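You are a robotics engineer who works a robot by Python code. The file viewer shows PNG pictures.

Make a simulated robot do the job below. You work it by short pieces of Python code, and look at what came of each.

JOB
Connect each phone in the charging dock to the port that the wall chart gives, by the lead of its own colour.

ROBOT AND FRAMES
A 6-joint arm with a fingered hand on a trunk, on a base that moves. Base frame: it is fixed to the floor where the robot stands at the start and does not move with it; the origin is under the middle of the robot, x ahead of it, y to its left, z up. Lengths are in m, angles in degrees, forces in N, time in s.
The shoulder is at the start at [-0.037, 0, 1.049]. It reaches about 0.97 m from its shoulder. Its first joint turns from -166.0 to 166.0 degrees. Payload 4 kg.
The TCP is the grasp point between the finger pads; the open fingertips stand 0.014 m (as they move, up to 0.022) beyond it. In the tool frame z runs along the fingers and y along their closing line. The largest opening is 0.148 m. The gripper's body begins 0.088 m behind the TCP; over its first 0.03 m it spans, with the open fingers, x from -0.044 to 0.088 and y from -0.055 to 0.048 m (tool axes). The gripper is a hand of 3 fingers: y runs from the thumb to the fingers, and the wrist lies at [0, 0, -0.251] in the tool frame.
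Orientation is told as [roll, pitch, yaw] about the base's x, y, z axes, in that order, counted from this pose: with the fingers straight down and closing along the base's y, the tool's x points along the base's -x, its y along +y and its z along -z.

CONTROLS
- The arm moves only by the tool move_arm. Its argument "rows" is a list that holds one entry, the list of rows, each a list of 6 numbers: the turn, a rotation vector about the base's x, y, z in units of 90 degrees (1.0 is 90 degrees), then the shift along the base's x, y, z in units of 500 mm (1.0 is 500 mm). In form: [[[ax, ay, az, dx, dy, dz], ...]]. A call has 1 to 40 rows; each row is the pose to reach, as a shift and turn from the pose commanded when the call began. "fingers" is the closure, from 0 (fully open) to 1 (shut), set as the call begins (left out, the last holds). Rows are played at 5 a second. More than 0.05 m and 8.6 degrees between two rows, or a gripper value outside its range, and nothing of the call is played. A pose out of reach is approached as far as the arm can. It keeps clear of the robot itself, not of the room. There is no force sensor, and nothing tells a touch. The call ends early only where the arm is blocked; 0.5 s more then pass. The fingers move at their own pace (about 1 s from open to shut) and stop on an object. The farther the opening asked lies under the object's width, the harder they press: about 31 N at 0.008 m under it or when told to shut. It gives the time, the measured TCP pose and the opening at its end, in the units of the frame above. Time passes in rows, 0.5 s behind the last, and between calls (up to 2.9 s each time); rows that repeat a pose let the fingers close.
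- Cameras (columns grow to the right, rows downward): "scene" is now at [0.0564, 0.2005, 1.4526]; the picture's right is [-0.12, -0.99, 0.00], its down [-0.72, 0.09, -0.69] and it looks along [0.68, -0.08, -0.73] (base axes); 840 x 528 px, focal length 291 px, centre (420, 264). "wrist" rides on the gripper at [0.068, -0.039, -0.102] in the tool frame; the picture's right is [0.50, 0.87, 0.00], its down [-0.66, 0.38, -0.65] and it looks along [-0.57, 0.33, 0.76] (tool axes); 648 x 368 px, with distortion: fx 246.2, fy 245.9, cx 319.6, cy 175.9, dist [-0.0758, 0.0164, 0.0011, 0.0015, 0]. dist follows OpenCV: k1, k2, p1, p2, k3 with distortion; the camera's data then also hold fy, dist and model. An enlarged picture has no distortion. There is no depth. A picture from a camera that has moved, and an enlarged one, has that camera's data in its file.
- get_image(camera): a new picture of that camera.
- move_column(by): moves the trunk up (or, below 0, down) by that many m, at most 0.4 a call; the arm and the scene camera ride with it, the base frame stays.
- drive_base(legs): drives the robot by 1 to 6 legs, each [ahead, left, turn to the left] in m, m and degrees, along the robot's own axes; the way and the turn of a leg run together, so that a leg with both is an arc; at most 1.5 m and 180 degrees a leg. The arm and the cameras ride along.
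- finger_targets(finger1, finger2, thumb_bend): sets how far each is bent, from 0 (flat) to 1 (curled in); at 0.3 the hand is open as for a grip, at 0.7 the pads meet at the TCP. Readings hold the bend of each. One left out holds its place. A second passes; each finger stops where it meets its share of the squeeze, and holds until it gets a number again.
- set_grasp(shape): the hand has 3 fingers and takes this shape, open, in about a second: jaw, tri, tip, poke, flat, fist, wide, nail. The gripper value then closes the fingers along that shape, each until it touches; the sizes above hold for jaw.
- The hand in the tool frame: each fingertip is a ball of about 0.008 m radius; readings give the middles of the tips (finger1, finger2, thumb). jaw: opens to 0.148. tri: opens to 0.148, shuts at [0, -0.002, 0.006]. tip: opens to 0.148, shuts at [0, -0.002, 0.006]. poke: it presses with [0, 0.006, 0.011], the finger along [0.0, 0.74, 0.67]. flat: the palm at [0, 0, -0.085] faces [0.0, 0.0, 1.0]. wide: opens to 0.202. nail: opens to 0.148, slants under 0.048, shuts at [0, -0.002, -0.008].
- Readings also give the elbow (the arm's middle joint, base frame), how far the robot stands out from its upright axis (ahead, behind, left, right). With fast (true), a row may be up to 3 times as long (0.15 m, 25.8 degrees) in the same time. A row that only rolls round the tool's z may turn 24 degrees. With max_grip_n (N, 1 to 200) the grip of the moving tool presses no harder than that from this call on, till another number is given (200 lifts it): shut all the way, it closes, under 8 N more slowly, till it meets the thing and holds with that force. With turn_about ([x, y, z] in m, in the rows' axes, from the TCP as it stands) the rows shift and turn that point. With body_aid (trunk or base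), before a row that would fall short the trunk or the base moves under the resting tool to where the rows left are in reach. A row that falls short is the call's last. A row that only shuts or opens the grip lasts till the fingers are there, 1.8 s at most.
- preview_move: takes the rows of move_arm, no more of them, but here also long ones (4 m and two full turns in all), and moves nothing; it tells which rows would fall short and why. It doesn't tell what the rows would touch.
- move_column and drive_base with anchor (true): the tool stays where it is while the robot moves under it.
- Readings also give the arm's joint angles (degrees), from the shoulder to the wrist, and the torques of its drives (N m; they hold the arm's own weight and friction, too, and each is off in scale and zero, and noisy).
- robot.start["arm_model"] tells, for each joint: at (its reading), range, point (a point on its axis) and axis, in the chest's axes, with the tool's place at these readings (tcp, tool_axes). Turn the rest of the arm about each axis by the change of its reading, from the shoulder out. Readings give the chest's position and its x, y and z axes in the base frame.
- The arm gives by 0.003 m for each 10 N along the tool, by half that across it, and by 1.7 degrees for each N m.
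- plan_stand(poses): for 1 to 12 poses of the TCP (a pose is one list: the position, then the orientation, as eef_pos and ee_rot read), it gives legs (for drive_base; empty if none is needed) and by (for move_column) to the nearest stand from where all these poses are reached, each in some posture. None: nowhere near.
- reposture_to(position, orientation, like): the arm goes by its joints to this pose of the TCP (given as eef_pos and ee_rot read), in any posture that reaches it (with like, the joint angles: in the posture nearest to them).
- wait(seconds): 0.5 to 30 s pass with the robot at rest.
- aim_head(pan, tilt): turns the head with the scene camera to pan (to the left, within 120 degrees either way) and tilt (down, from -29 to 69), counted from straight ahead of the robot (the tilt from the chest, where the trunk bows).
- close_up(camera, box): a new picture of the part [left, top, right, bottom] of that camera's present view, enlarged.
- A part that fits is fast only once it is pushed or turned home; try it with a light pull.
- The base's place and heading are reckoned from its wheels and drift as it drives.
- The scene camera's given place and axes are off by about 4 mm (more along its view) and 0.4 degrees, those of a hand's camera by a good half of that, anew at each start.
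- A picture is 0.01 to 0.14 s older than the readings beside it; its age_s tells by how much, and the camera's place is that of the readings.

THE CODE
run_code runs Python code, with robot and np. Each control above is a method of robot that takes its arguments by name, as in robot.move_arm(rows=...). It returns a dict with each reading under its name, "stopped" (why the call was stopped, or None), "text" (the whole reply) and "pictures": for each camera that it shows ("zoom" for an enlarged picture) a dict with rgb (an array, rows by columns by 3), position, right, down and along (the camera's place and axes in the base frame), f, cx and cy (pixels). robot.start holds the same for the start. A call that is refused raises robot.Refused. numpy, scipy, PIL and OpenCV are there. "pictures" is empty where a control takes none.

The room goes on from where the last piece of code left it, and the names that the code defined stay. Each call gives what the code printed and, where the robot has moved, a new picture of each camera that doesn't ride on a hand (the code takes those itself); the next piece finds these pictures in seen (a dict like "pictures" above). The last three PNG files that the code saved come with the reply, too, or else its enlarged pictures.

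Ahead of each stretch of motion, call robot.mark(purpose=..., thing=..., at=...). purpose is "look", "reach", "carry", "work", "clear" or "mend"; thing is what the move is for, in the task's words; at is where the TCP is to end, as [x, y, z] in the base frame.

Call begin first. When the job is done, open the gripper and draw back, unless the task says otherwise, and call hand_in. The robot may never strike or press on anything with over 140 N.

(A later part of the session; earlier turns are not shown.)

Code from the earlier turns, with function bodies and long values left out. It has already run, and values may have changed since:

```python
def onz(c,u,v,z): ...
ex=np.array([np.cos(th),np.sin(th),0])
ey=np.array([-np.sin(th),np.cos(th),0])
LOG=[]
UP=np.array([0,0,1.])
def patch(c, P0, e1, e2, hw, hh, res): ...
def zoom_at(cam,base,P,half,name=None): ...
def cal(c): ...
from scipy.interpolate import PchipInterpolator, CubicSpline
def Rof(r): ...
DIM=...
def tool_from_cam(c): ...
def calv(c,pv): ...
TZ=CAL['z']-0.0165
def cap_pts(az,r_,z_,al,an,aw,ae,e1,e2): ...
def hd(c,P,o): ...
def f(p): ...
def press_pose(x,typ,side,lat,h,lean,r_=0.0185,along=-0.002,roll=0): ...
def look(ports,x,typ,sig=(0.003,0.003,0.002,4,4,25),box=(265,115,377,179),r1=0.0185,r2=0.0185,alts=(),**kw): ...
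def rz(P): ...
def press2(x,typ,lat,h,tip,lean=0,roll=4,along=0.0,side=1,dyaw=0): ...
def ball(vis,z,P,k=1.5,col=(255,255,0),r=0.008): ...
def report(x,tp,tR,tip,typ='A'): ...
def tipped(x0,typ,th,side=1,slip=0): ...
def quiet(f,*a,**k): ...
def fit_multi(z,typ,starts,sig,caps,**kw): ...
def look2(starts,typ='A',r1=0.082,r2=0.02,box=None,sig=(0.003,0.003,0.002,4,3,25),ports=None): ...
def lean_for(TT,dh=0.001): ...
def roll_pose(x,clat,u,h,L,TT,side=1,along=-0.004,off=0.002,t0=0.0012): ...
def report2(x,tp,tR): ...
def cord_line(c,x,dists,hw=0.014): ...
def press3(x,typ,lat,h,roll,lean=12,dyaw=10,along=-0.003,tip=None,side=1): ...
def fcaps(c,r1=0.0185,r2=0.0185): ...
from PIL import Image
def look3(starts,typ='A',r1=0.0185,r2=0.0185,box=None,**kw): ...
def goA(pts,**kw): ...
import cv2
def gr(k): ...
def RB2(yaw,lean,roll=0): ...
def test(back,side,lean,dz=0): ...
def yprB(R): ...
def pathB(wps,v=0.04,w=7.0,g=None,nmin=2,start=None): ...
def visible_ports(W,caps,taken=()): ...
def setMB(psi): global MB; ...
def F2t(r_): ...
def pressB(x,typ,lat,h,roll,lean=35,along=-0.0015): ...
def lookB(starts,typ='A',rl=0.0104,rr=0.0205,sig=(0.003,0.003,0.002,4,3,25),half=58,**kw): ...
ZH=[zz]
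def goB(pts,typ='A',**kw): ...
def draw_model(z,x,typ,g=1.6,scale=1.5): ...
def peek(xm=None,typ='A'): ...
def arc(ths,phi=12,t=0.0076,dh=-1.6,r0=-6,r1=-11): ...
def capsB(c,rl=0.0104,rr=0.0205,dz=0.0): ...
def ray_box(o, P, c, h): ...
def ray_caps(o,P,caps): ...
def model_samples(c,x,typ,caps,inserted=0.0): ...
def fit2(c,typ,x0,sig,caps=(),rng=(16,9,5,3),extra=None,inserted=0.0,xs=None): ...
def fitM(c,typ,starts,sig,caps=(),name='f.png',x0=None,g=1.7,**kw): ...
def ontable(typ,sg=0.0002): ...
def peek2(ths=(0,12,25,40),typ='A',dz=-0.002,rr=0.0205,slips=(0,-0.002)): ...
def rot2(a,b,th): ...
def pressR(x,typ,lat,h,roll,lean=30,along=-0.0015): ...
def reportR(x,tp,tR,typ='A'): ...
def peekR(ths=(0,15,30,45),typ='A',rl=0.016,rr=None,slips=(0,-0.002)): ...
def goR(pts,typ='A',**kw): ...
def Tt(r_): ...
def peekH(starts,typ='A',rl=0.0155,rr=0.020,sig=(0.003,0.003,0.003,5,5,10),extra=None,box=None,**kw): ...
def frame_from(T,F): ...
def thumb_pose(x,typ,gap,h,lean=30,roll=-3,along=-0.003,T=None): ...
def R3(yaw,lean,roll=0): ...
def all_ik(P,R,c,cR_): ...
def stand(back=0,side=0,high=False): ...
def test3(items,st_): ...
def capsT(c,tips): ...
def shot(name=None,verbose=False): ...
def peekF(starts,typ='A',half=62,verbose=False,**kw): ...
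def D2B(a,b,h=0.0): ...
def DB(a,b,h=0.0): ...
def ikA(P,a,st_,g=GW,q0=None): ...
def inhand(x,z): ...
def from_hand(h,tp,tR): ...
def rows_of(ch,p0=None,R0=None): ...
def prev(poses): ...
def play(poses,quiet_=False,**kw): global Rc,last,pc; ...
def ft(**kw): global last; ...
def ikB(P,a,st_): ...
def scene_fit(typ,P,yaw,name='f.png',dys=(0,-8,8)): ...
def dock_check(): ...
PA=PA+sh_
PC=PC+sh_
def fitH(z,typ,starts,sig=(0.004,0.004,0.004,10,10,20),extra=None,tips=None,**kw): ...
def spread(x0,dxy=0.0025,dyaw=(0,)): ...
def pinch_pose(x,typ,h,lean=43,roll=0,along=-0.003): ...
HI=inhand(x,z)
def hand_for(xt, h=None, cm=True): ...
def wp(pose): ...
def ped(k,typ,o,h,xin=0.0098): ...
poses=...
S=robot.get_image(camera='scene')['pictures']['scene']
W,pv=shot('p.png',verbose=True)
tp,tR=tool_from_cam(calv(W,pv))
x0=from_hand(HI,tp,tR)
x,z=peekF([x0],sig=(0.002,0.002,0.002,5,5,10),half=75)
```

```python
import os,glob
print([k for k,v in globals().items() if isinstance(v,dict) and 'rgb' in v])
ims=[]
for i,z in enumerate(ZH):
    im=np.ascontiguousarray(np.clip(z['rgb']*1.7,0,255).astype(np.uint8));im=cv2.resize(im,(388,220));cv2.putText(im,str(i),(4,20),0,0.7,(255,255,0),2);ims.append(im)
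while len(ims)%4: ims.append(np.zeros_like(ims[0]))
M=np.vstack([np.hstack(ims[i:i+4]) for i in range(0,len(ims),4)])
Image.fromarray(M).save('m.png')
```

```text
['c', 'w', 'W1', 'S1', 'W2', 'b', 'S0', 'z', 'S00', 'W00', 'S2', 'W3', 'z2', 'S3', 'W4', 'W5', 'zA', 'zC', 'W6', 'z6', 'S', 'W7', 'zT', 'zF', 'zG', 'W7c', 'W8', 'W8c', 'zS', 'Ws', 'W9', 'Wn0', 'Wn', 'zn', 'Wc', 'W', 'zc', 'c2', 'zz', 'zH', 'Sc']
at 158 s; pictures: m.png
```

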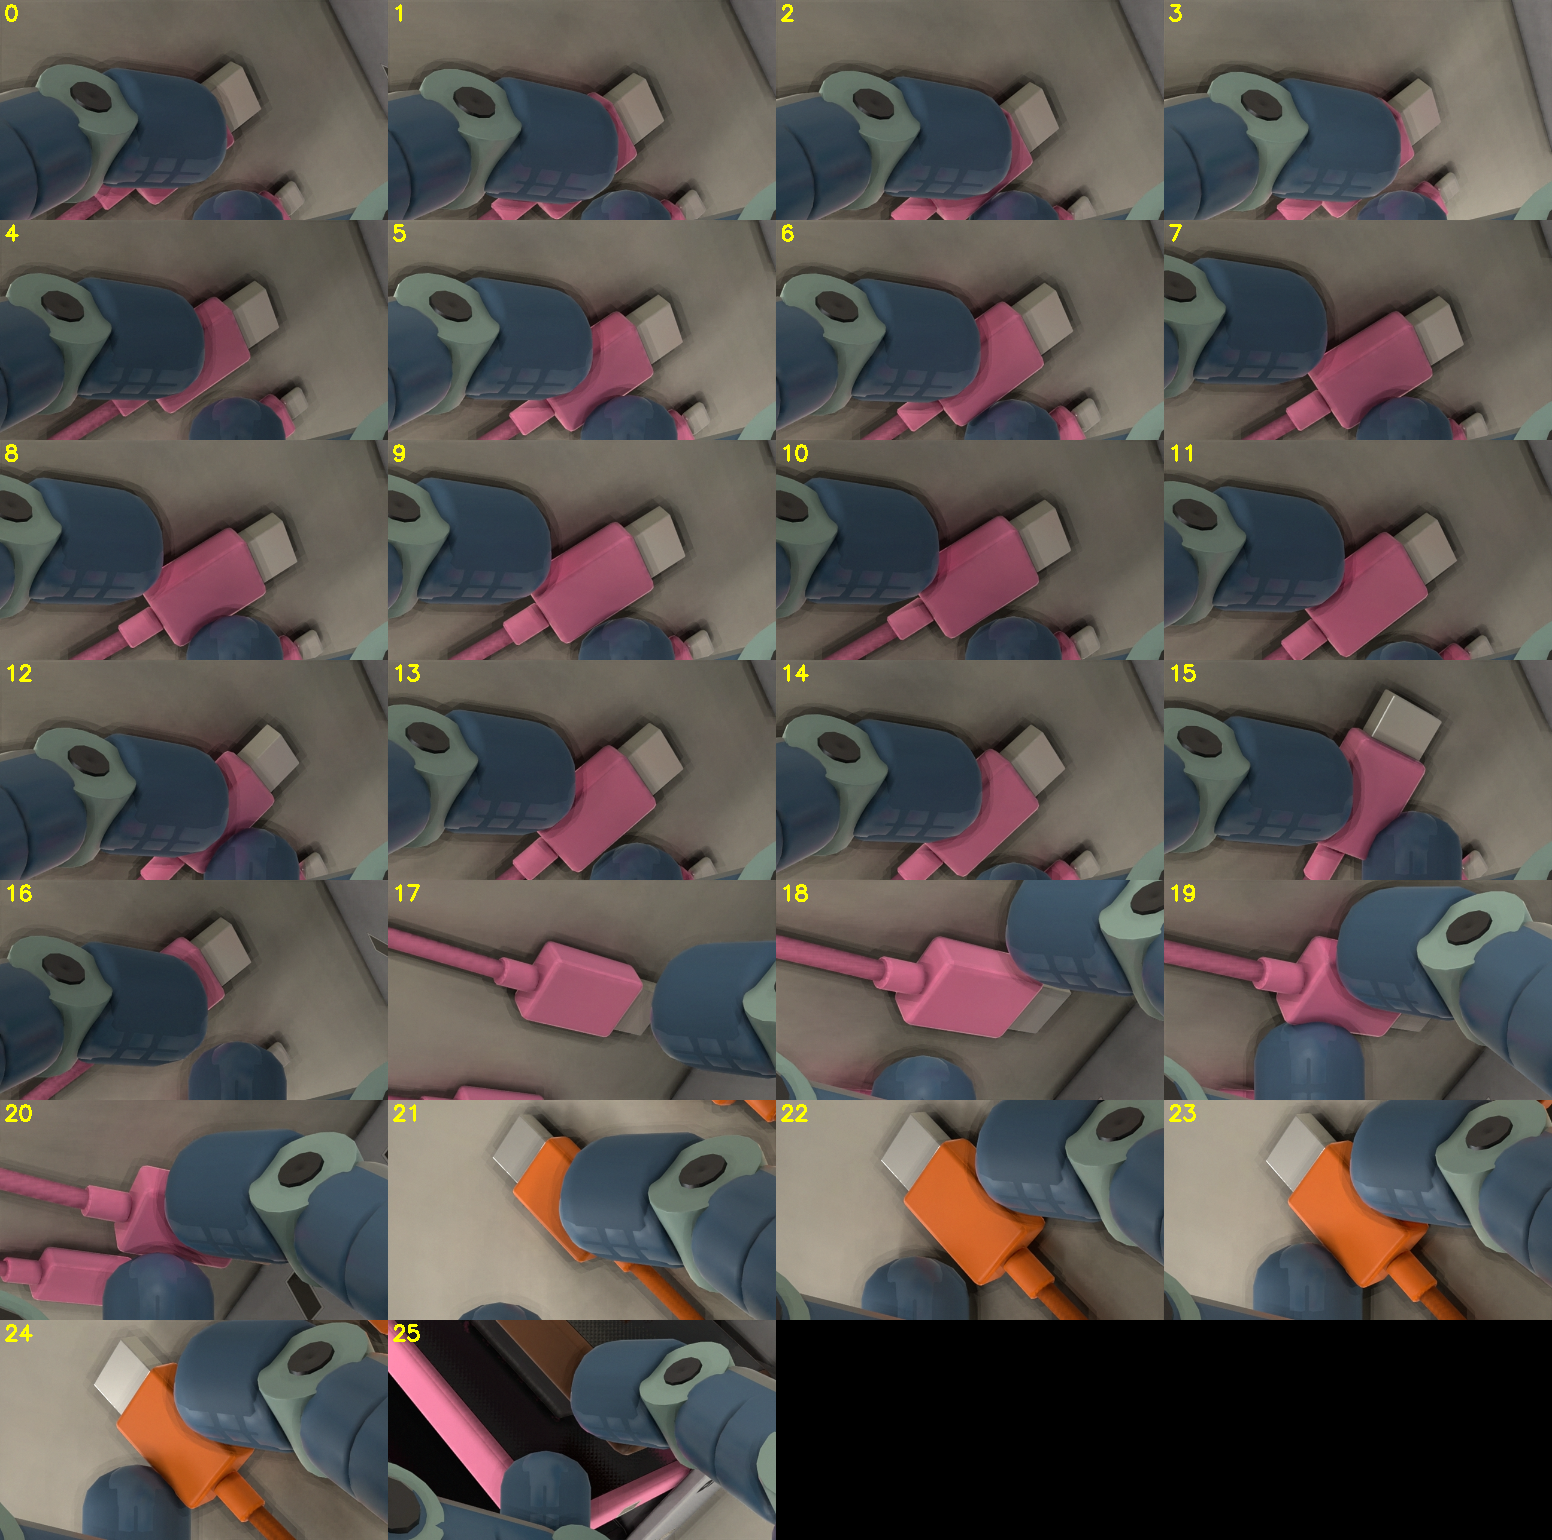

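```python
for i,r in enumerate(LOG[:62]):
    try:
        R=Rof(r);p=np.array(r['eef_pos'])
        T=np.array(r['fingertips'])
        print(i,r['t'],np.round(p[:2],3),'h',round((p[2]-TZ)*1e3,1),'tl',round(np.degrees(np.arccos(-R[2,2]))),r.get('opening'),r['bend'],np.round(T*1e3).astype(int).tolist(),np.round((p[2]+T@R[2]-TZ)*1e3,1))
    except Exception as e: print(i,e)
print(LOG[-1].keys())
```

```text
0 2.4 [0.345 0.007] h 268.8 tl 0 0.148 [0.3, 0.3, 0.3] [[71, 41, 6], [-71, 41, 7], [0, -82, 6]] [262.6 262.3 262.9]
1 4.3 [0.522 0.192] h 267.6 tl 0 0.148 [0.3, 0.3, 0.3] [[71, 41, 6], [-71, 41, 7], [0, -82, 6]] [261.4 260.9 261.8]
2 5.5 [0.522 0.192] h 267.7 tl 0 0.0133 [0.6, 0.6, 0.73] [[22, 13, 8], [-22, 13, 8], [1, 6, -10]] [259.3 259.6 277.8]
3 6.0 [0.522 0.192] h 267.7 tl 0 0.0357 [0.61, 0.61, 1.0] [[20, 12, 8], [-21, 12, 7], [0, 28, -37]] [259.6 260.8 304.5]
4 7.1 [0.522 0.192] h 267.7 tl 0 0.0363 [0.64, 0.64, 1.0] [[17, 10, 7], [-17, 10, 6], [1, 28, -39]] [261.1 261.4 306.3]
5 12.0 [0.624 0.212] h 43.5 tl 27 0.0356 [0.64, 0.64, 1.0] [[16, 9, 6], [-16, 10, 6], [0, 28, -39]] [42.4 42.8 90.9]
6 14.1 [0.625 0.212] h 16.1 tl 27 0.0356 [0.64, 0.64, 1.0] [[16, 9, 6], [-16, 10, 6], [0, 28, -39]] [15.1 15.5 63.6]
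7 16.0 [0.627 0.212] h 15.0 tl 27 0.036 [0.64, 0.64, 0.99] [[16, 9, 6], [-16, 10, 6], [0, 28, -39]] [13.4 14.3 62.4]
8 17.4 [0.628 0.204] h 16.0 tl 27 0.0355 [0.64, 0.64, 0.99] [[17, 11, 6], [-16, 10, 6], [0, 28, -39]] [15.4 15.4 63.5]
9 18.3 [0.627 0.205] h 14.8 tl 27 0.036 [0.64, 0.64, 1.0] [[17, 10, 6], [-16, 10, 6], [0, 28, -39]] [13.7 14.2 62.3]
10 19.0 [0.627 0.209] h 14.8 tl 27 0.0362 [0.64, 0.64, 1.0] [[17, 10, 6], [-16, 10, 6], [0, 28, -39]] [13.7 14.2 62.3]
11 20.8 [0.629 0.196] h 18.9 tl 27 0.0355 [0.65, 0.64, 1.0] [[16, 8, 5], [-16, 10, 6], [0, 28, -39]] [18.3 18.4 66.4]
12 21.7 [0.629 0.2  ] h 18.2 tl 28 0.0362 [0.64, 0.63, 1.0] [[17, 9, 6], [-19, 9, 4], [0, 28, -39]] [17.2 18.8 65.7]
13 22.6 [0.628 0.202] h 13.8 tl 27 0.0359 [0.64, 0.65, 1.0] [[17, 9, 6], [-15, 10, 6], [0, 28, -39]] [12.4 12.5 61.2]
14 24.8 [0.632 0.188] h 21.6 tl 28 0.0354 [0.64, 0.64, 1.0] [[16, 10, 6], [-18, 10, 6], [0, 28, -39]] [19.7 22.1 68.9]
15 25.7 [0.63  0.191] h 21.1 tl 28 0.0354 [0.64, 0.64, 1.0] [[19, 8, 4], [-18, 10, 6], [0, 28, -39]] [19.8 21.6 68.4]
16 26.8 [0.63  0.194] h 17.2 tl 27 0.0401 [0.6, 0.64, 1.0] [[27, 6, 4], [-18, 10, 6], [0, 28, -39]] [14.3 17.6 64.5]
17 28.5 [0.622 0.173] h 38.8 tl 8 0.0357 [0.64, 0.64, 0.99] [[16, 10, 6], [-18, 10, 6], [0, 28, -39]] [34.8 34.4 81.3]
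18 29.4 [0.622 0.173] h 38.8 tl 8 0.0437 [0.51, 0.64, 1.0] [[37, 22, 6], [-18, 10, 6], [0, 28, -39]] [35.6 34.4 81.3]
19 30.7 [0.622 0.173] h 38.8 tl 8 0.0802 [0.14, 0.64, 0.99] [[87, 51, -6], [-18, 10, 6], [0, 28, -39]] [52.  34.4 81.3]
20 31.2 [0.622 0.173] h 38.8 tl 8 0.0876 [0.04, 0.64, 1.0] [[96, 55, -12], [-18, 10, 6], [0, 28, -39]] [58.3 34.4 81.3]
21 32.1 [0.622 0.173] h 38.8 tl 8 0.0699 [0.3, 0.64, 1.0] [[71, 42, 6], [-18, 10, 6], [0, 28, -39]] [39.1 34.4 81.3]
22 33.3 [0.615 0.137] h 40.1 tl 4 0.0694 [0.3, 0.64, 0.99] [[71, 41, 6], [-18, 10, 6], [0, 28, -39]] [28.6 35.5 78.7]
23 34.5 [0.617 0.135] h 26.7 tl 4 0.0704 [0.29, 0.64, 1.0] [[72, 42, 6], [-18, 10, 6], [0, 28, -39]] [15.3 22.1 65.3]
24 35.4 [0.616 0.138] h 27.9 tl 4 0.0698 [0.29, 0.64, 0.99] [[72, 43, 6], [-18, 10, 6], [0, 28, -39]] [17.2 23.3 66.5]
25 36.7 [0.616 0.14 ] h 24.0 tl 4 0.0704 [0.29, 0.64, 1.0] [[72, 43, 6], [-18, 10, 6], [0, 28, -39]] [13.1 19.4 62.6]
26 37.2 [0.616 0.14 ] h 24.1 tl 4 0.0701 [0.29, 0.64, 1.0] [[72, 42, 6], [-18, 10, 6], [0, 28, -39]] [13.3 19.6 62.7]
27 37.7 [0.616 0.14 ] h 24.1 tl 4 0.0701 [0.29, 0.64, 1.0] [[72, 42, 6], [-18, 10, 6], [0, 28, -39]] [13.3 19.6 62.7]
28 38.2 [0.616 0.14 ] h 24.1 tl 4 0.0701 [0.29, 0.64, 0.99] [[72, 42, 6], [-18, 10, 6], [0, 28, -39]] [13.3 19.6 62.7]
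29 40.2 [0.615 0.143] h 23.6 tl 4 0.0695 [0.3, 0.64, 1.0] [[71, 40, 6], [-18, 10, 6], [0, 28, -39]] [13.1 19.1 62.3]
30 41.8 [0.612 0.138] h 25.9 tl 4 0.0706 [0.29, 0.64, 1.0] [[72, 43, 6], [-18, 10, 6], [0, 28, -39]] [15.4 21.4 64.8]
31 42.9 [0.612 0.14 ] h 25.1 tl 4 0.0716 [0.28, 0.64, 1.0] [[74, 40, 6], [-18, 10, 6], [0, 28, -39]] [14.8 20.6 64. ]
32 44.0 [0.611 0.143] h 25.0 tl 4 0.0698 [0.3, 0.64, 1.0] [[70, 42, 6], [-18, 10, 6], [0, 28, -39]] [14.2 20.5 63.8]
33 44.7 [0.61  0.144] h 23.3 tl 4 0.0694 [0.3, 0.64, 1.0] [[72, 41, 6], [-18, 10, 6], [0, 28, -39]] [11.9 18.8 62.1]
34 45.6 [0.606 0.143] h 51.2 tl 0 0.0694 [0.3, 0.64, 1.0] [[72, 41, 6], [-18, 10, 6], [0, 28, -39]] [44.9 45.4 90. ]
35 46.5 [0.606 0.143] h 50.9 tl 0 0.138 [0.3, 0.31, 0.34] [[72, 41, 6], [-69, 40, 7], [0, -76, 7]] [44.5 43.9 43.5]
36 48.1 [0.622 0.2  ] h 45.5 tl 0 0.073 [0.55, 0.56, 0.47] [[32, 19, -2], [-32, 18, 0], [0, -51, 6]] [47.2 45.7 39.4]
37 49.3 [0.622 0.199] h 45.6 tl 0 0.0293 [0.68, 0.68, 0.55] [[19, 11, -8], [-19, 11, -8], [0, -24, -8]] [53.1 53.1 53.8]
38 50.6 [0.622 0.199] h 45.6 tl 0 0.1102 [0.62, 0.62, 0.01] [[20, 11, 6], [-19, 11, 6], [0, -111, -13]] [39.3 39.6 58.7]
39 52.1 [0.626 0.201] h 36.2 tl 10 0.1114 [0.62, 0.62, 0.0] [[20, 12, 6], [-19, 11, 6], [0, -112, -16]] [32.4 32.3 32. ]
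40 52.6 [0.626 0.201] h 36.3 tl 10 0.1114 [0.62, 0.62, 0.0] [[20, 12, 6], [-19, 11, 6], [0, -112, -16]] [32.5 32.4 32.1]
41 53.9 [0.626 0.201] h 36.2 tl 10 0.1098 [0.62, 0.62, 0.13] [[20, 12, 6], [-19, 11, 6], [0, -111, -11]] [32.4 32.3 27.2]
42 55.3 [0.628 0.205] h 16.6 tl 8 0.1105 [0.62, 0.62, 0.24] [[20, 12, 6], [-19, 11, 6], [0, -110, -12]] [12.5 12.4 12.6]
43 56.0 [0.627 0.206] h 17.0 tl 8 0.1105 [0.62, 0.62, 0.24] [[20, 12, 6], [-19, 11, 6], [0, -110, -12]] [12.9 12.8 13. ]
44 56.8 [0.628 0.21 ] h 17.3 tl 8 0.1105 [0.62, 0.62, 0.24] [[20, 12, 6], [-19, 11, 6], [0, -110, -12]] [13.2 13.1 13.3]
45 57.5 [0.628 0.208] h 23.3 tl 10 0.1105 [0.62, 0.62, 0.24] [[20, 12, 6], [-19, 11, 6], [0, -110, -12]] [19.5 19.4 16. ]
46 58.4 [0.628 0.208] h 23.3 tl 10 0.113 [0.6, 0.6, 0.24] [[23, 14, 6], [-23, 13, 6], [0, -110, -12]] [19.2 20.  16.2]
47 59.4 [0.626 0.207] h 17.6 tl 10 0.1132 [0.6, 0.6, 0.24] [[23, 14, 6], [-23, 13, 6], [0, -111, -13]] [13.4 14.2 12.2]
48 60.0 [0.625 0.21 ] h 15.9 tl 10 0.1133 [0.6, 0.6, 0.23] [[23, 14, 6], [-23, 13, 6], [0, -112, -13]] [11.7 12.5 10.3]
49 60.8 [0.624 0.214] h 17.0 tl 10 0.1135 [0.6, 0.6, 0.23] [[23, 14, 6], [-23, 13, 6], [0, -112, -13]] [12.8 13.6 11.2]
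50 61.9 [0.626 0.209] h 19.1 tl 11 0.1146 [0.6, 0.6, 0.22] [[23, 14, 6], [-23, 13, 6], [0, -112, -14]] [15.3 15.9 11.1]
51 62.7 [0.626 0.206] h 19.9 tl 11 0.1149 [0.6, 0.6, 0.22] [[23, 14, 6], [-23, 13, 6], [0, -112, -14]] [16.1 16.7 11.9]
52 63.9 [0.625 0.206] h 36.1 tl 13 0.1129 [0.6, 0.6, 0.24] [[23, 14, 6], [-23, 13, 6], [0, -111, -13]] [32.8 33.6 23.7]
53 66.2 [0.625 0.205] h 35.9 tl 13 0.0497 [0.6, 0.6, 0.49] [[27, 17, -7], [-28, 16, -8], [0, -34, -7]] [46.1 46.9 35.3]
54 67.2 [0.625 0.205] h 35.9 tl 13 0.0497 [0.6, 0.6, 0.48] [[27, 17, -7], [-28, 16, -8], [0, -34, -7]] [46.1 46.9 35.3]
55 68.5 [0.625 0.205] h 35.9 tl 13 0.0368 [0.61, 0.6, 0.45] [[22, 13, 4], [-23, 13, 5], [0, -32, -7]] [34.5 33.7 35.4]
56 69.5 [0.625 0.206] h 17.1 tl 19 0.0383 [0.6, 0.6, 0.43] [[23, 14, 6], [-23, 13, 6], [0, -33, -8]] [16.2 15.5 14. ]
57 70.0 [0.627 0.204] h 17.1 tl 18 0.0383 [0.6, 0.6, 0.43] [[23, 14, 6], [-23, 13, 6], [0, -33, -8]] [16.1 15.5 14. ]
58 71.3 [0.626 0.208] h 17.0 tl 21 0.0375 [0.6, 0.6, 0.43] [[23, 14, 6], [-23, 13, 6], [0, -32, -8]] [16.5 16.  13. ]
59 72.0 [0.624 0.21 ] h 15.9 tl 21 0.0376 [0.6, 0.6, 0.43] [[23, 14, 6], [-23, 13, 6], [0, -32, -8]] [15.4 14.9 11.9]
60 73.7 [0.628 0.209] h 35.1 tl 0 0.0382 [0.6, 0.6, 0.43] [[23, 14, 6], [-23, 13, 6], [0, -33, -7]] [29.5 29.  41.8]
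61 74.6 [0.628 0.209] h 35.0 tl 0 0.0423 [0.6, 0.6, 0.53] [[23, 14, 6], [-23, 13, 6], [-1, -39, 6]] [29.5 28.9 29.2]
dict_keys(['stopped', 't', 'eef_pos', 'ee_rot', 'opening', 'shape', 'bend', 'fingertips', 'joint angles', 'joint torques', 'elbow', "joints allow a turn about the tool's z of", 'trunk travel left (down, up)', 'robot x, y, heading', 'stands out', 'chest position', 'chest axes', 'head pan, tilt'])
at 158 s; pictures: none, as the robot has not moved
```

```python
ims=[]
for k in ['W5','W6','W7','W8','Ws','W9','Wn0','Wn','zn','Wc','zc','zz','zT','zF','zG','zS']:
    z=globals()[k];im=np.ascontiguousarray(np.clip(z['rgb']*1.5,0,255).astype(np.uint8));im=cv2.resize(im,(388,220));cv2.putText(im,k,(4,20),0,0.7,(255,255,0),2);ims.append(im)
M=np.vstack([np.hstack(ims[i:i+4]) for i in range(0,len(ims),4)])
Image.fromarray(M).save('m.png')
print(os.listdir('.'))
```

```text
['now.json', '.link', '.new', 'a.png', '.mark', 'c.png', 's.png', 'p.png', 'w.png', '.shown', 'z.png', 'printed.txt', 'pics', 'f0.png', 'f.png', 'm.png', 'b.png']
at 158 s; pictures: m.png
```

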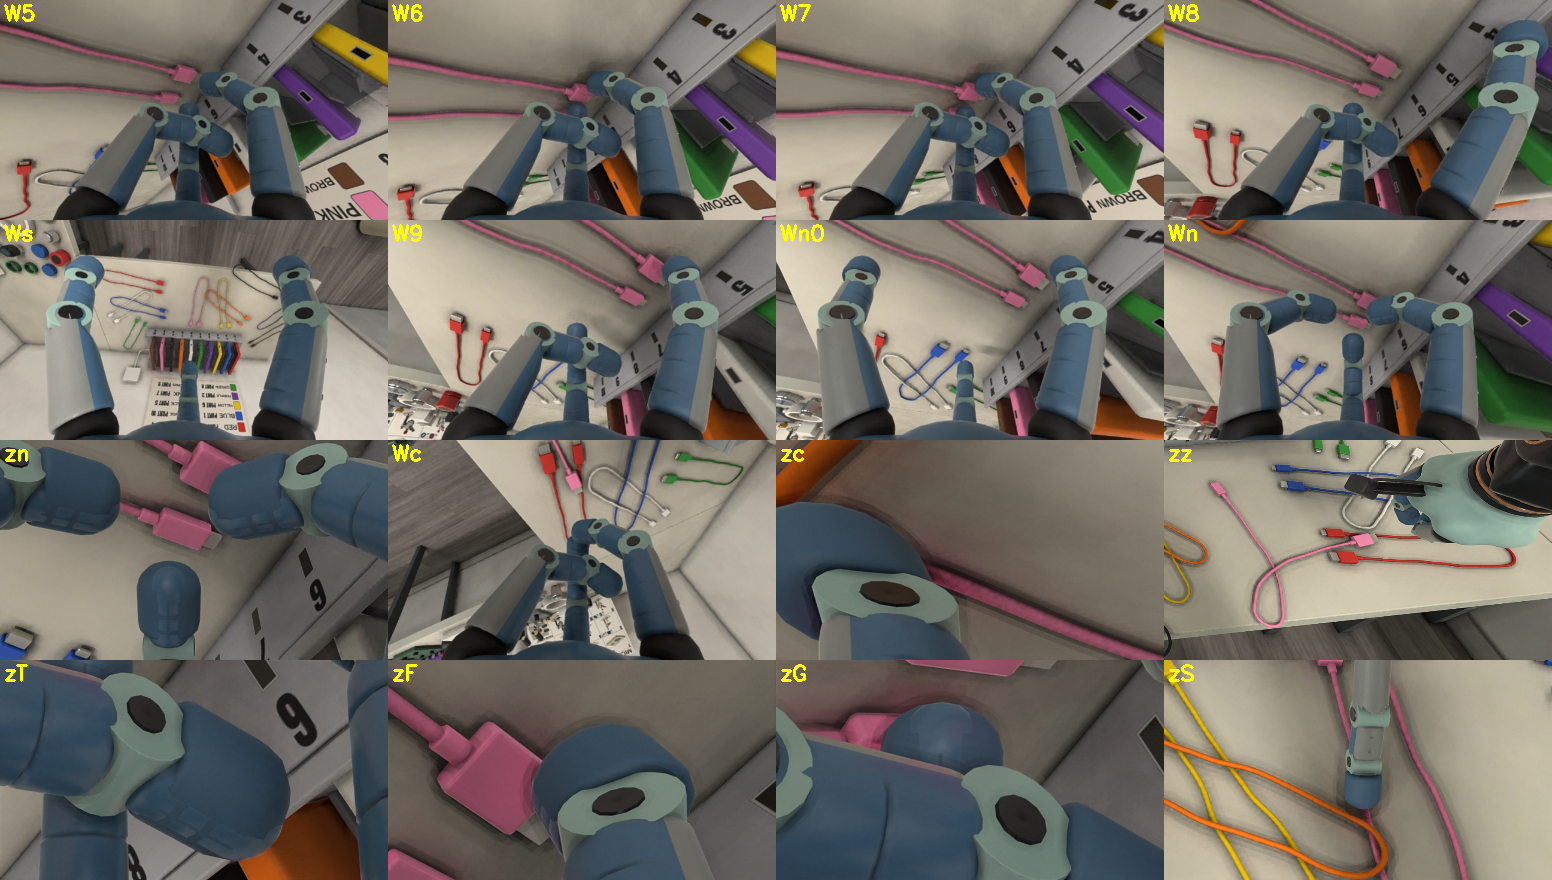

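```python
S=robot.get_image(camera='scene')['pictures']['scene'];Sc=cal(S)
ims=[]
for k in (0,1,2,3,4,6,8):
    P=PC[k]+UP*0.012;z=cal(zoom_at('scene',Sc,P,55))
    im,A,B=patch(z,PC[k]+UP*0.015,-ey,UP,0.012,0.035,0.0001)
    im=np.ascontiguousarray(np.clip(im*1.7,0,255).astype(np.uint8))
    for h in range(-10,50,10):
        y=int(round((0.035+0.015-h/1e3)/0.0001));cv2.line(im,(0,y),(25,y),(255,255,0),1);cv2.putText(im,str(h),(0,y-3),0,0.45,(255,255,0))
    for s in(-65,65): cv2.line(im,(120+s,600),(120+s,700),(255,255,0),1)
    ims.append(im)
Image.fromarray(np.hstack(ims)).save('a.png')
z=zoom_at('scene',Sc,DB(0.60,-0.10,0.0),110)
Image.fromarray(np.clip(z['rgb']*1.3,0,255).astype(np.uint8)).resize((1260,792),Image.BICUBIC).save('z.png')
zs=cal(z)
print([ (k,np.round([PA[k]@ex,PA[k]@ey],4)) for k in (0,9)])
```

```text
[(0, array([0.7175, 0.1186])), (9, array([ 0.7175, -0.2591]))]
at 158 s; pictures: a.png, z.png
```

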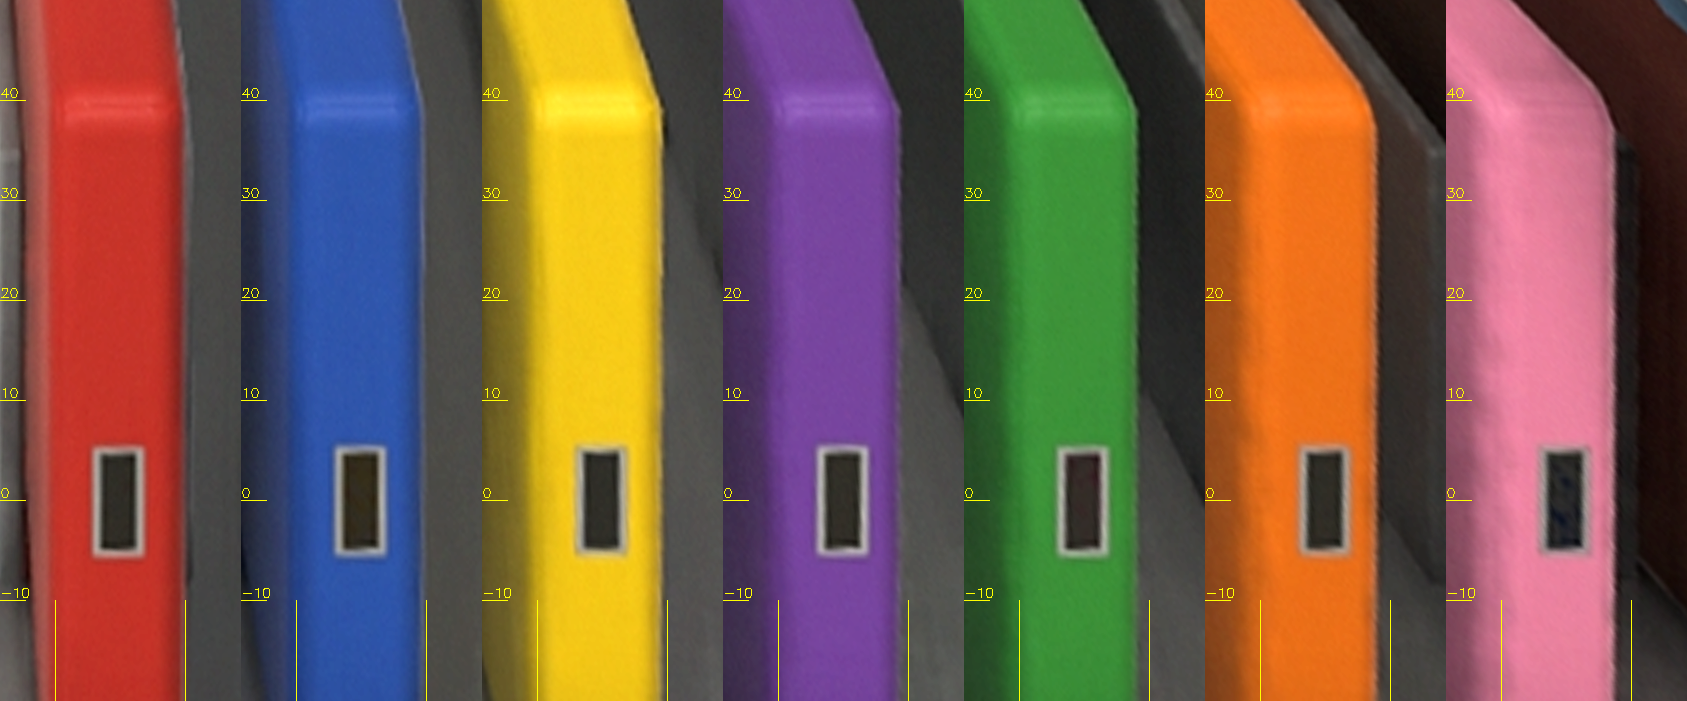

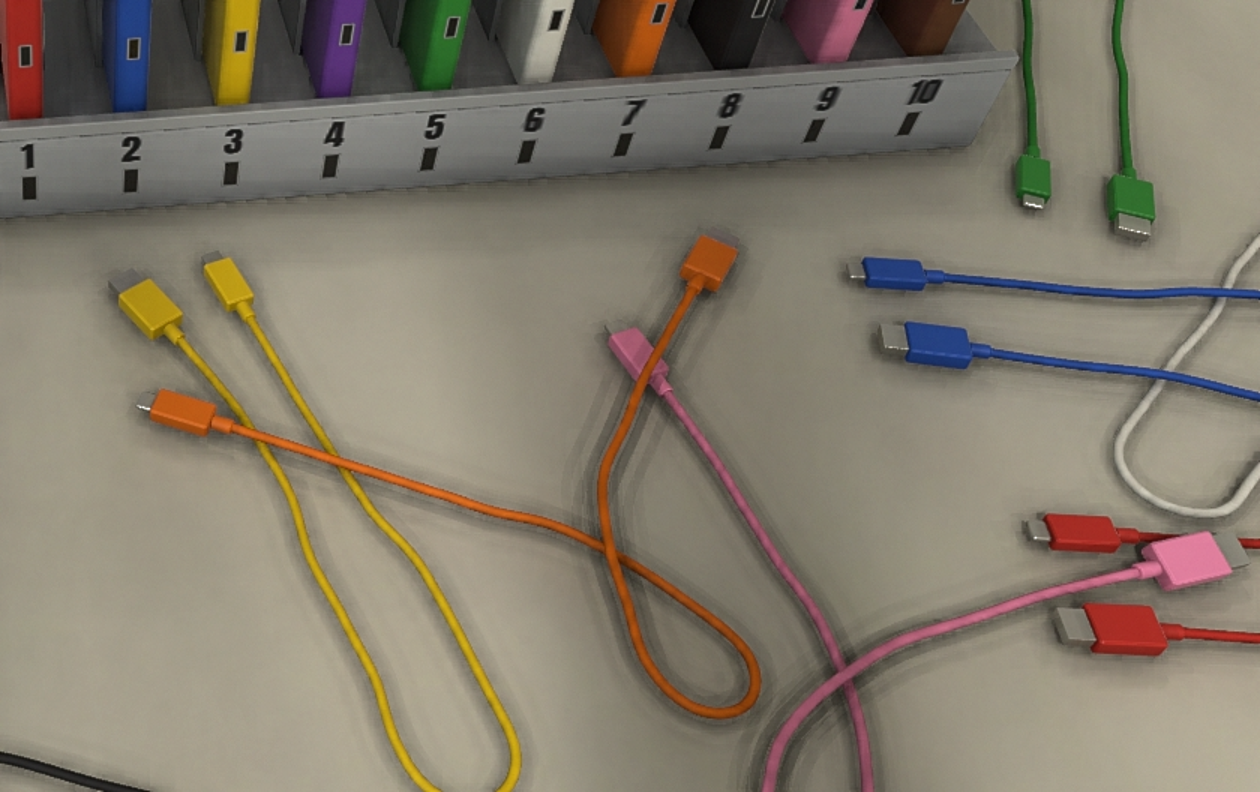

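```python
P=onz(zs,710*zs['rgb'].shape[1]/1260,262*zs['rgb'].shape[0]/792,TZ+0.007);print(P,zs['rgb'].shape)
z=cal(zoom_at('scene',Sc,P,42))
st=[np.r_[P[:2],TZ+0.004+abs(p)*0.0003,y,p,r] for y in (5,15) for p in (0,-10) for r in (0,10,-10)]
xO,vis=fitM(z,'A',st,(0.008,0.008,0.003,12,10,10),rng=(24,12,6,3),extra=ontable('A'),name='f.png')
W=robot.get_image(camera='wrist')['pictures']['wrist']
zw=cal(zoom_at('wrist',cal(W),xO[:3],70))
Image.fromarray(draw_model(zw,xO,'A')).save('a.png')
print(xO[:3]@ex,xO[:3]@ey)
```

```text
[0.6617 0.1313 0.8062] (528, 840, 3)
fit A [0.6592 0.1324 0.8059] [-15.2 -17.7   1.4] inl 73/119 sc 26 sd [0.23 0.07 0.23] [0.3 0.3 0.9] | others [(24, 1), (13, 3), (12, 2)]
0.65564749509245 -0.14909261183983252
at 158 s; pictures: f.png, a.png
```

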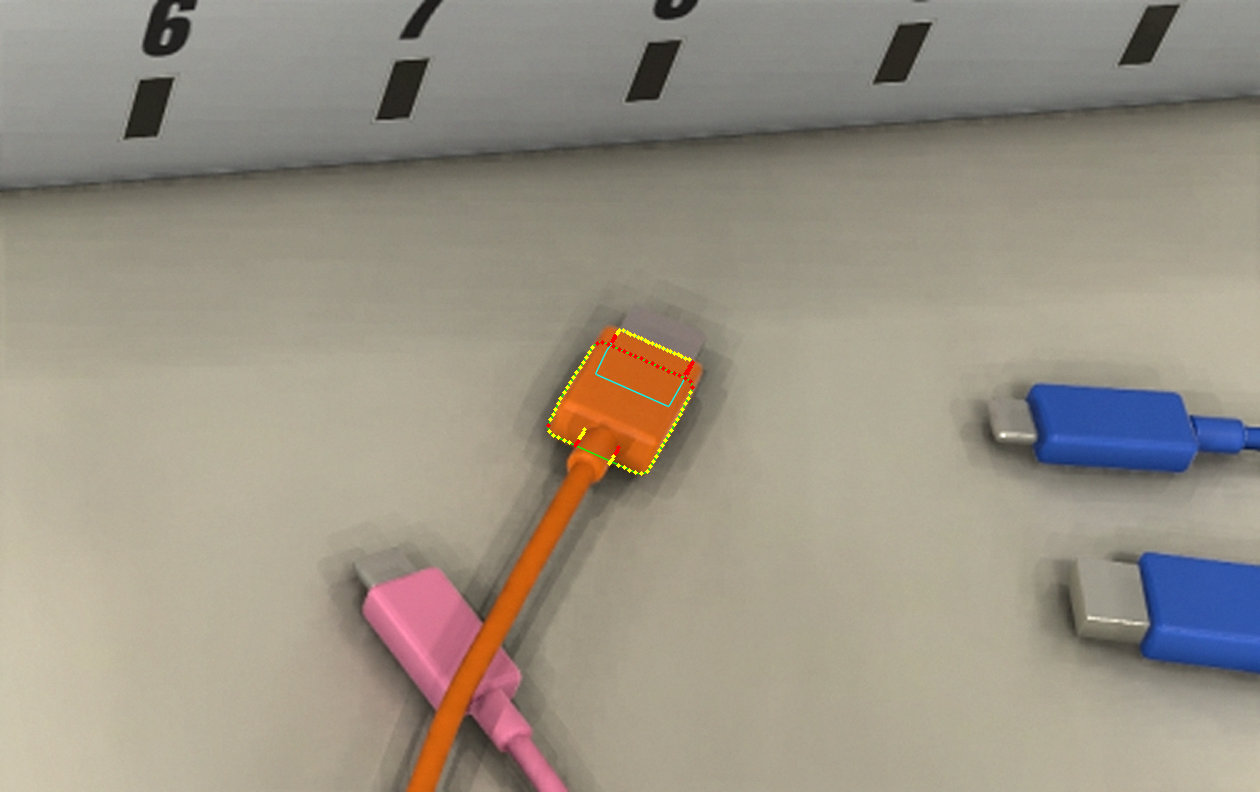

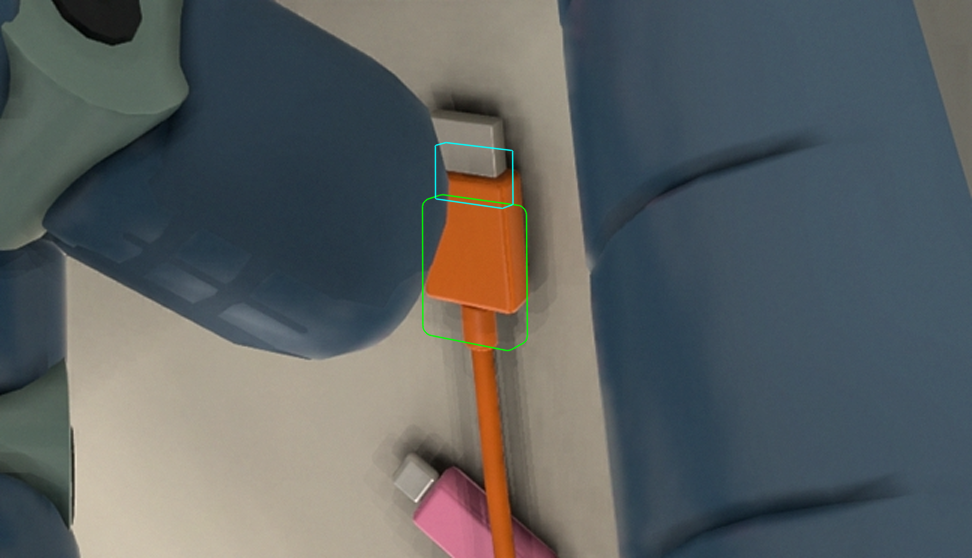

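```python
st=[np.r_[0.6592+0.004,0.1324-0.001,TZ+0.005,y,p,0] for y in (-15,-12) for p in (-4,-8)]
xO,vis=fitM(z,'A',st,(0.008,0.008,0.003,12,10,10),rng=(14,8,5,3),extra=ontable('A'),name='f.png')
xO2=fitH(zw,'A',spread(xO),sig=(0.004,0.004,0.002,6,5,5),extra=ontable('A'),name='a.png')
```

```text
fit A [0.6631 0.1314 0.804 ] [-16.1  -5.9   0.9] inl 124/132 sc 89 sd [0.24 0.06 0.24] [0.2 0.4 0.8] | others [(89, 1), (89, 1), (89, 1)]
fit failed operands could not be broadcast together with shapes (2,1) (1,49,2) 
fit A [0.6606 0.1317 0.804 ] [-15.2  -5.6   0.8] inl 3/3 sc 3 sd [3.89 2.03 0.88] [5.3 4.5 4.8] | others [(1, 1), (0, 1), (0, 1)]
  plug frame: L [102.7 -24.6 146. ] R [118.8 -44.7 147.9] dist 25.8 | heights L,R,plug [139.8 139.8   4.8] hand [24.1 44.1  3.1]
at 158 s; pictures: f.png, a.png
```

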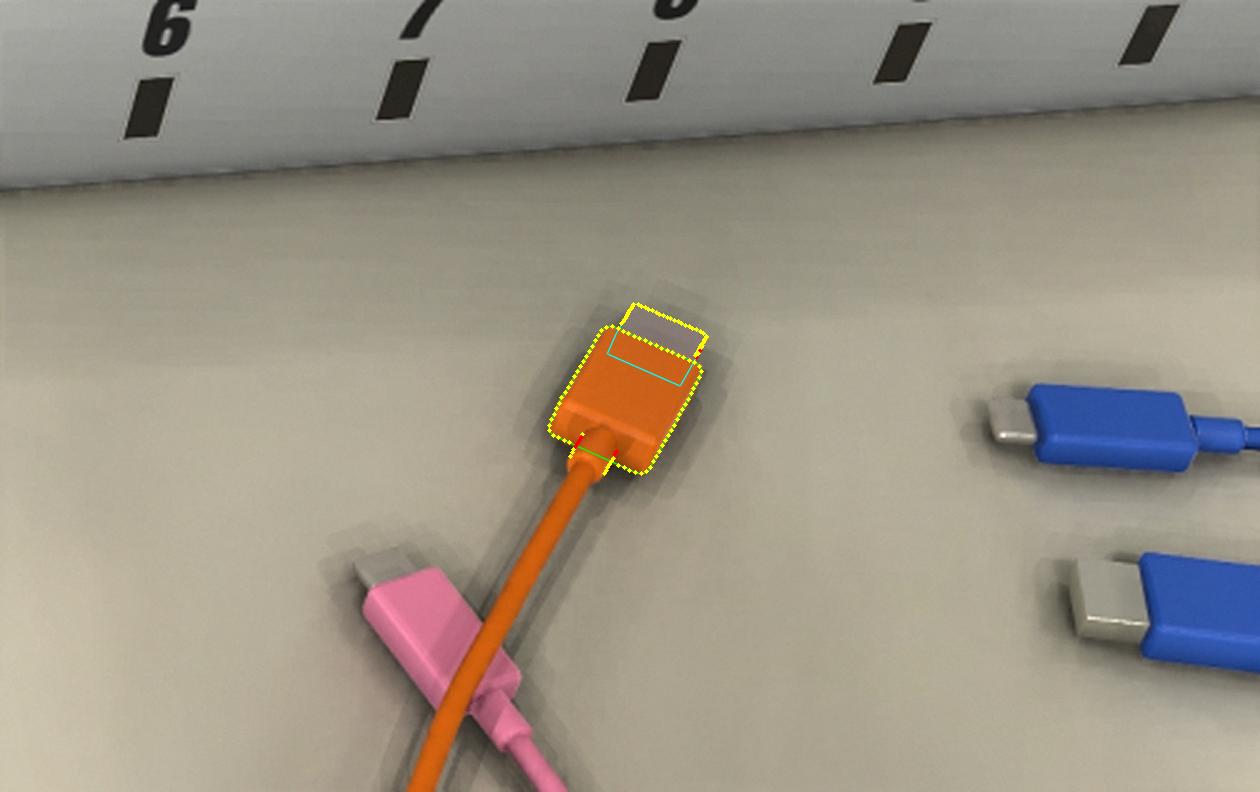

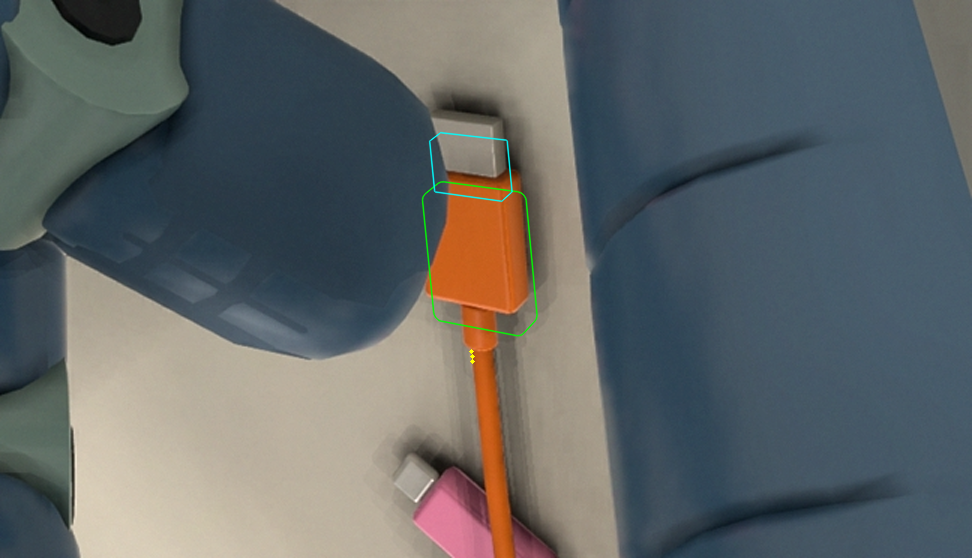

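```python
def sim2d(path,T,mu,mup,b0,ez,k=0.8,typ='A',dt=1e-4,creep=0.5,rec=50,ey_=0.0):
    # units mm, N, s. x to the right, y up; pedestal top y=0, its left face x=0. th, ph: counter-clockwise (left side down) positive
    D=DIM[typ];r=D['r']*1e3;a=D['W']*500-r;b=D['T']*500-r
    mu,mup,b0,ez,k,ey_=np.broadcast_arrays(*[np.array(v,float) for v in(mu,mup,b0,ez,k,ey_)]);n=len(mu)
    m=8e-6;I=m*26;mb=2e-5;kc=25.
    xc,yc,ph,d0=path(0.);RB=8.
    p=np.stack([xc+ey_,yc+ez-b-(RB+r)*np.sin(np.radians(b0))],1);th=np.zeros(n);v=np.zeros((n,2));w=np.zeros(n)
    hx=a+(RB+r-0.08)*np.cos(np.radians(b0))
    B=[np.stack([xc+ey_+s*hx,yc+ez],1) for s in(-1,1)];VB=[np.zeros((n,2)),np.zeros((n,2))]
    st={};out=[];ph0=ph
    def con(key,pen,nr,vrel,mu_):
        t=np.stack([-nr[:,1],nr[:,0]],1);N=np.maximum(kc*pen-0.004*(vrel*nr).sum(1),0)*(pen>0)
        vt=(vrel*t).sum(1);f=st.get(key,np.zeros(n));f=f-kc*dt*(vt+(creep if key[0]=='b' else 0)*f);f=np.clip(f,-mu_*N,mu_*N);st[key]=f
        ft_=np.clip(f-0.002*vt,-mu_*N,mu_*N)
        return nr*N[:,None]+t*ft_[:,None],N
    cr=lambda u,f:u[:,0]*f[:,1]-u[:,1]*f[:,0];pp=lambda u:np.stack([-u[:,1],u[:,0]],1)
    def box(q,h):
        c=np.clip(q,-h,h);d=q-c;L=np.linalg.norm(d,axis=1)+1e-9;return c,d/L[:,None],L
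    hp=np.array([4.5,50.]);cp_=np.array([6.5,-52.]);hh=np.array([a,b])
    for i in range(int(T/dt)):
        xc,yc,ph,d0=path(i*dt);wh=np.radians(ph-ph0)/dt;ph0=ph;u=np.array([np.cos(np.radians(ph)),np.sin(np.radians(ph))])
        c,s=np.cos(th),np.sin(th);rot=lambda q:np.stack([c*q[:,0]-s*q[:,1],s*q[:,0]+c*q[:,1]],1);inv=lambda q:np.stack([c*q[:,0]+s*q[:,1],-s*q[:,0]+c*q[:,1]],1)
        F=np.zeros((n,2));F[:,1]-=0.07;M=-w*2e-3;F-=v*1e-4;Ns=[];Rr=np.zeros(n)
        for j,sg in enumerate((-1,1)):
            tgt=np.stack([xc+ey_+sg*u[0]*d0/2,yc+ez+sg*u[1]*d0/2],1);Fb=k[:,None]*(tgt-B[j])-VB[j]*k[:,None]*0.03
            cc,nn,L=box(inv(B[j]-p),hh);nw=rot(nn);ar=rot(cc)+nw*r
            f,N=con(('b',j),RB+r-L,-nw,v+pp(ar)*w[:,None]-VB[j]-pp(-nw*RB)*wh,mu);F+=f;M=M+cr(ar,f);Fb-=f;Ns.append(N)
            cc,nn,L=box(B[j]-cp_,hp);f,N=con(('p',j),RB+2-L,nn,VB[j]+pp(-nn*RB)*wh,mu);Fb+=f
            nl=-sg*4.0*u+8.4*np.array([u[1],-u[0]]);cc,nn,L=box(B[j]+nl-cp_,hp);f,N=con(('n',j),2-L,nn,VB[j],0.3);Fb+=f
            VB[j]=VB[j]+Fb/mb*dt
        for sx in(-1,1):
            for sy in(-1,1):
                ar=rot(np.tile([sx*a,sy*b],(n,1)));cc,nn,L=box(p+ar-cp_,hp);ar=ar-nn*r
                f,N=con(('c',sx,sy),r+2-L,nn,v+pp(ar)*w[:,None],mup);F+=f;M=M+cr(ar,f);Rr+=N
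        for e in(2.,11.):
            cc,nn,L=box(inv(np.array([e,-2.])-p),hh);nw=rot(nn);ar=rot(cc)+nw*r
            f,N=con(('e',e),r+2-L,-nw,v+pp(ar)*w[:,None],mup);F+=f;M=M+cr(ar,f);Rr+=N
        v=v+F/m*dt;w=w+M/I*dt;p=p+v*dt;th=th+w*dt;B=[B[j]+VB[j]*dt for j in(0,1)]
        if i%int(T/dt/rec)==0 or i==int(T/dt)-1: out.append(np.c_[np.full(n,i*dt),p,np.degrees(th),inv(B[0]-p),inv(B[1]-p),Ns[0],Ns[1],Rr,np.full(n,ph)])
    return np.array(out)
def mkpath(K):
    K=np.array(K,float);f=PchipInterpolator(K[:,0],K[:,1:]);tt=np.arange(0,K[-1,0]+1e-3,1e-4);Y=f(np.minimum(tt,K[-1,0]))
    return lambda t:Y[min(int(round(t/1e-4)),len(Y)-1)]
import itertools,time
G=np.array(list(itertools.product((0.55,0.7,1.0),(0.4,0.8),(8,22),(-0.7,0.7))))
K=[[0,5,14,0,26],[0.3,5,9,3,26],[0.6,4.2,5.5,14,24],[1.0,2.2,3.0,33,20],[1.4,0.2,2.5,50,18],[1.6,-0.5,5,52,16],[2.0,-1,20,40,16],[2.5,-1,25,0,16]]
t0=time.time();o=sim2d(mkpath(K),2.5,G[:,0],G[:,1],G[:,2],G[:,3]);print(time.time()-t0)
np.set_printoptions(linewidth=200,suppress=True)
print(np.round(np.c_[G,o[-1][:,3:11],o[:,:,10].max(0)],1))
print(np.round(o[::2,4],1))
```

```text
42.60408115386963
[[   0.6    0.4    8.    -0.7    6.3  -15.7    1.5   15.7    2.2    6.2    6.2    0.     5.9]
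 [   0.6    0.4    8.     0.7    3.1  -15.7    2.3   15.6    3.4    6.2    6.1    0.     5.2]
 [   0.6    0.4   22.    -0.7  -84.9    2.4  -11.8    5.1   11.8    3.     3.     0.     5.8]
 [   0.6    0.4   22.     0.7    0.   -14.6   21.3    1.4   22.2    0.     0.     0.1    5.8]
 [   0.6    0.8    8.    -0.7    6.3  -15.7    1.4   15.7    2.2    6.2    6.2    0.     5.9]
 [   0.6    0.8    8.     0.7    3.4  -15.7    2.2   15.6    3.3    6.2    6.1    0.     5.3]
 [   0.6    0.8   22.    -0.7  -76.2   -9.2  -11.4   -3.    11.8    3.2    2.9    0.     5.8]
 [   0.6    0.8   22.     0.7   -0.   -17.6   21.3   -1.6   22.2    0.     0.     0.1    5.8]
 [   0.7    0.4    8.    -0.7    6.3  -15.7    1.9   15.7    2.3    6.2    6.2    0.     6.3]
 [   0.7    0.4    8.     0.7    3.2  -15.7    2.7   15.6    3.5    6.1    6.1    0.     5.6]
 [   0.7    0.4   22.    -0.7  -84.6   -5.9  -11.8   -1.3   11.8    3.     3.     0.     6.7]
 [   0.7    0.4   22.     0.7  -61.  -302.2  118.4 -295.2  132.8    0.     0.     0.     6.4]
 [   0.7    0.8    8.    -0.7    6.3  -15.7    1.8   15.7    2.3    6.2    6.2    0.     6.4]
 [   0.7    0.8    8.     0.7    3.5  -15.7    2.7   15.6    3.5    6.2    6.1    0.     5.7]
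 [   0.7    0.8   22.    -0.7  -71.8  -10.4  -10.9   -2.1   11.8    3.4    2.8    0.     6.7]
 [   0.7    0.8   22.     0.7 -150.1 -126.1 -298.  -140.3 -290.8    0.     0.     0.     6.4]
 [   1.     0.4    8.    -0.7    6.8  -15.7    2.8   15.7    2.3    6.2    6.2    0.     7.2]
 [   1.     0.4    8.     0.7    8.5  -15.6    4.    15.7    2.9    6.1    6.1    0.     6.2]
 [   1.     0.4   22.    -0.7  -16.9  -15.7    0.1   12.7    9.4    5.4    4.5    0.     8.1]
 [   1.     0.4   22.     0.7  -19.1  -15.7    0.9   11.9   10.     5.2    3.8    0.     7.3]
 [   1.     0.8    8.    -0.7    6.9  -15.7    2.8   15.7    2.3    6.2    6.2    0.     7.2]
 [   1.     0.8    8.     0.7    9.1  -15.5    4.1   15.7    2.8    6.1    6.1    0.     6.2]
 [   1.     0.8   22.    -0.7  -17.   -15.7    0.    12.6    9.4    5.4    4.5    0.     8.1]
 [   1.     0.8   22.     0.7  -19.1  -15.7    0.9   11.9   10.     5.2    3.8    0.     7.3]]
[[  0.    5.    9.5   0.  -15.8   3.8  15.8   3.8   2.    2.    0.    0. ]
 [  0.1   5.    8.1  -0.  -15.8   3.8  15.7   3.9   2.2   2.2   0.    0.4]
 [  0.2   5.1   6.4   0.5 -15.8   3.7  15.7   4.    2.2   2.2   0.    1.5]
 [  0.3   5.1   4.8   1.7 -15.8   3.7  15.7   4.    2.2   2.2   0.    3. ]
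 [  0.4   5.2   4.    1.8 -15.8   3.3  15.6   4.4   2.3   2.5   1.3   5.6]
 [  0.5   5.2   3.9   0.9 -15.8   2.1  15.4   5.    2.3   3.2   2.4   9.7]
 [  0.6   5.2   3.9   1.3 -15.8   0.5  15.3   5.5   2.5   3.9   3.2  14. ]
 [  0.7   5.1   3.9   2.8 -15.8  -0.7  15.1   5.9   2.8   4.7   3.9  18.4]
 [  0.8   4.9   4.1   5.3 -15.8  -1.6  15.    6.1   3.    5.6   4.7  23.3]
 [  0.9   4.6   4.2   9.  -15.8  -2.1  14.9   6.2   3.1   6.5   5.3  28.3]
 [  1.    4.2   4.4  13.5 -15.8  -2.4  14.8   6.2   3.2   7.2   5.7  33. ]
 [  1.1   3.8   4.6  18.6 -15.8  -2.5  14.9   6.1   3.1   7.6   5.9  37.9]
 [  1.2   3.2   4.8  24.5 -15.8  -2.4  14.9   6.    3.    8.    5.9  43. ]
 [  1.3   2.6   5.   30.9 -15.8  -2.2  15.    5.7   2.9   8.3   5.8  47.3]
 [  1.4   1.9   5.1  36.9 -15.8  -1.8  15.2   5.2   3.1   8.4   5.5  50. ]
 [  1.5   1.1   4.9  41.8 -15.8  -1.4  15.3   4.7   4.1   8.1   4.3  51.4]
 [  1.6   0.6   4.9  45.3 -15.7  -1.   15.5   4.3   5.2   7.3   2.3  52. ]
 [  1.7   0.6   5.4  46.3 -15.7  -0.6  15.6   4.    6.1   6.2   0.   50.9]
 [  1.8   0.5   9.3  45.7 -15.7  -0.2  15.6   3.7   6.2   6.2   0.   48.1]
 [  1.9   0.3  13.8  43.1 -15.7   0.   15.6   3.5   6.2   6.2   0.   44.3]
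 [  2.    0.1  17.2  39.5 -15.7   0.2  15.6   3.4   6.2   6.2   0.   40. ]
 [  2.1   0.   18.9  35.6 -15.7   0.4  15.7   3.2   6.2   6.2   0.   34.8]
 [  2.2  -0.1  20.3  30.7 -15.7   0.7  15.7   2.9   6.2   6.2   0.   28. ]
 [  2.3  -0.3  21.3  24.2 -15.7   1.   15.7   2.6   6.2   6.2   0.   19.8]
 [  2.4  -0.5  22.1  16.  -15.7   1.2  15.7   2.3   6.2   6.2   0.   10.4]
 [  2.5  -0.8  22.4   6.3 -15.7   1.4  15.7   2.2   6.2   6.2   0.    0. ]]
at 158 s; pictures: none, as the robot has not moved
```

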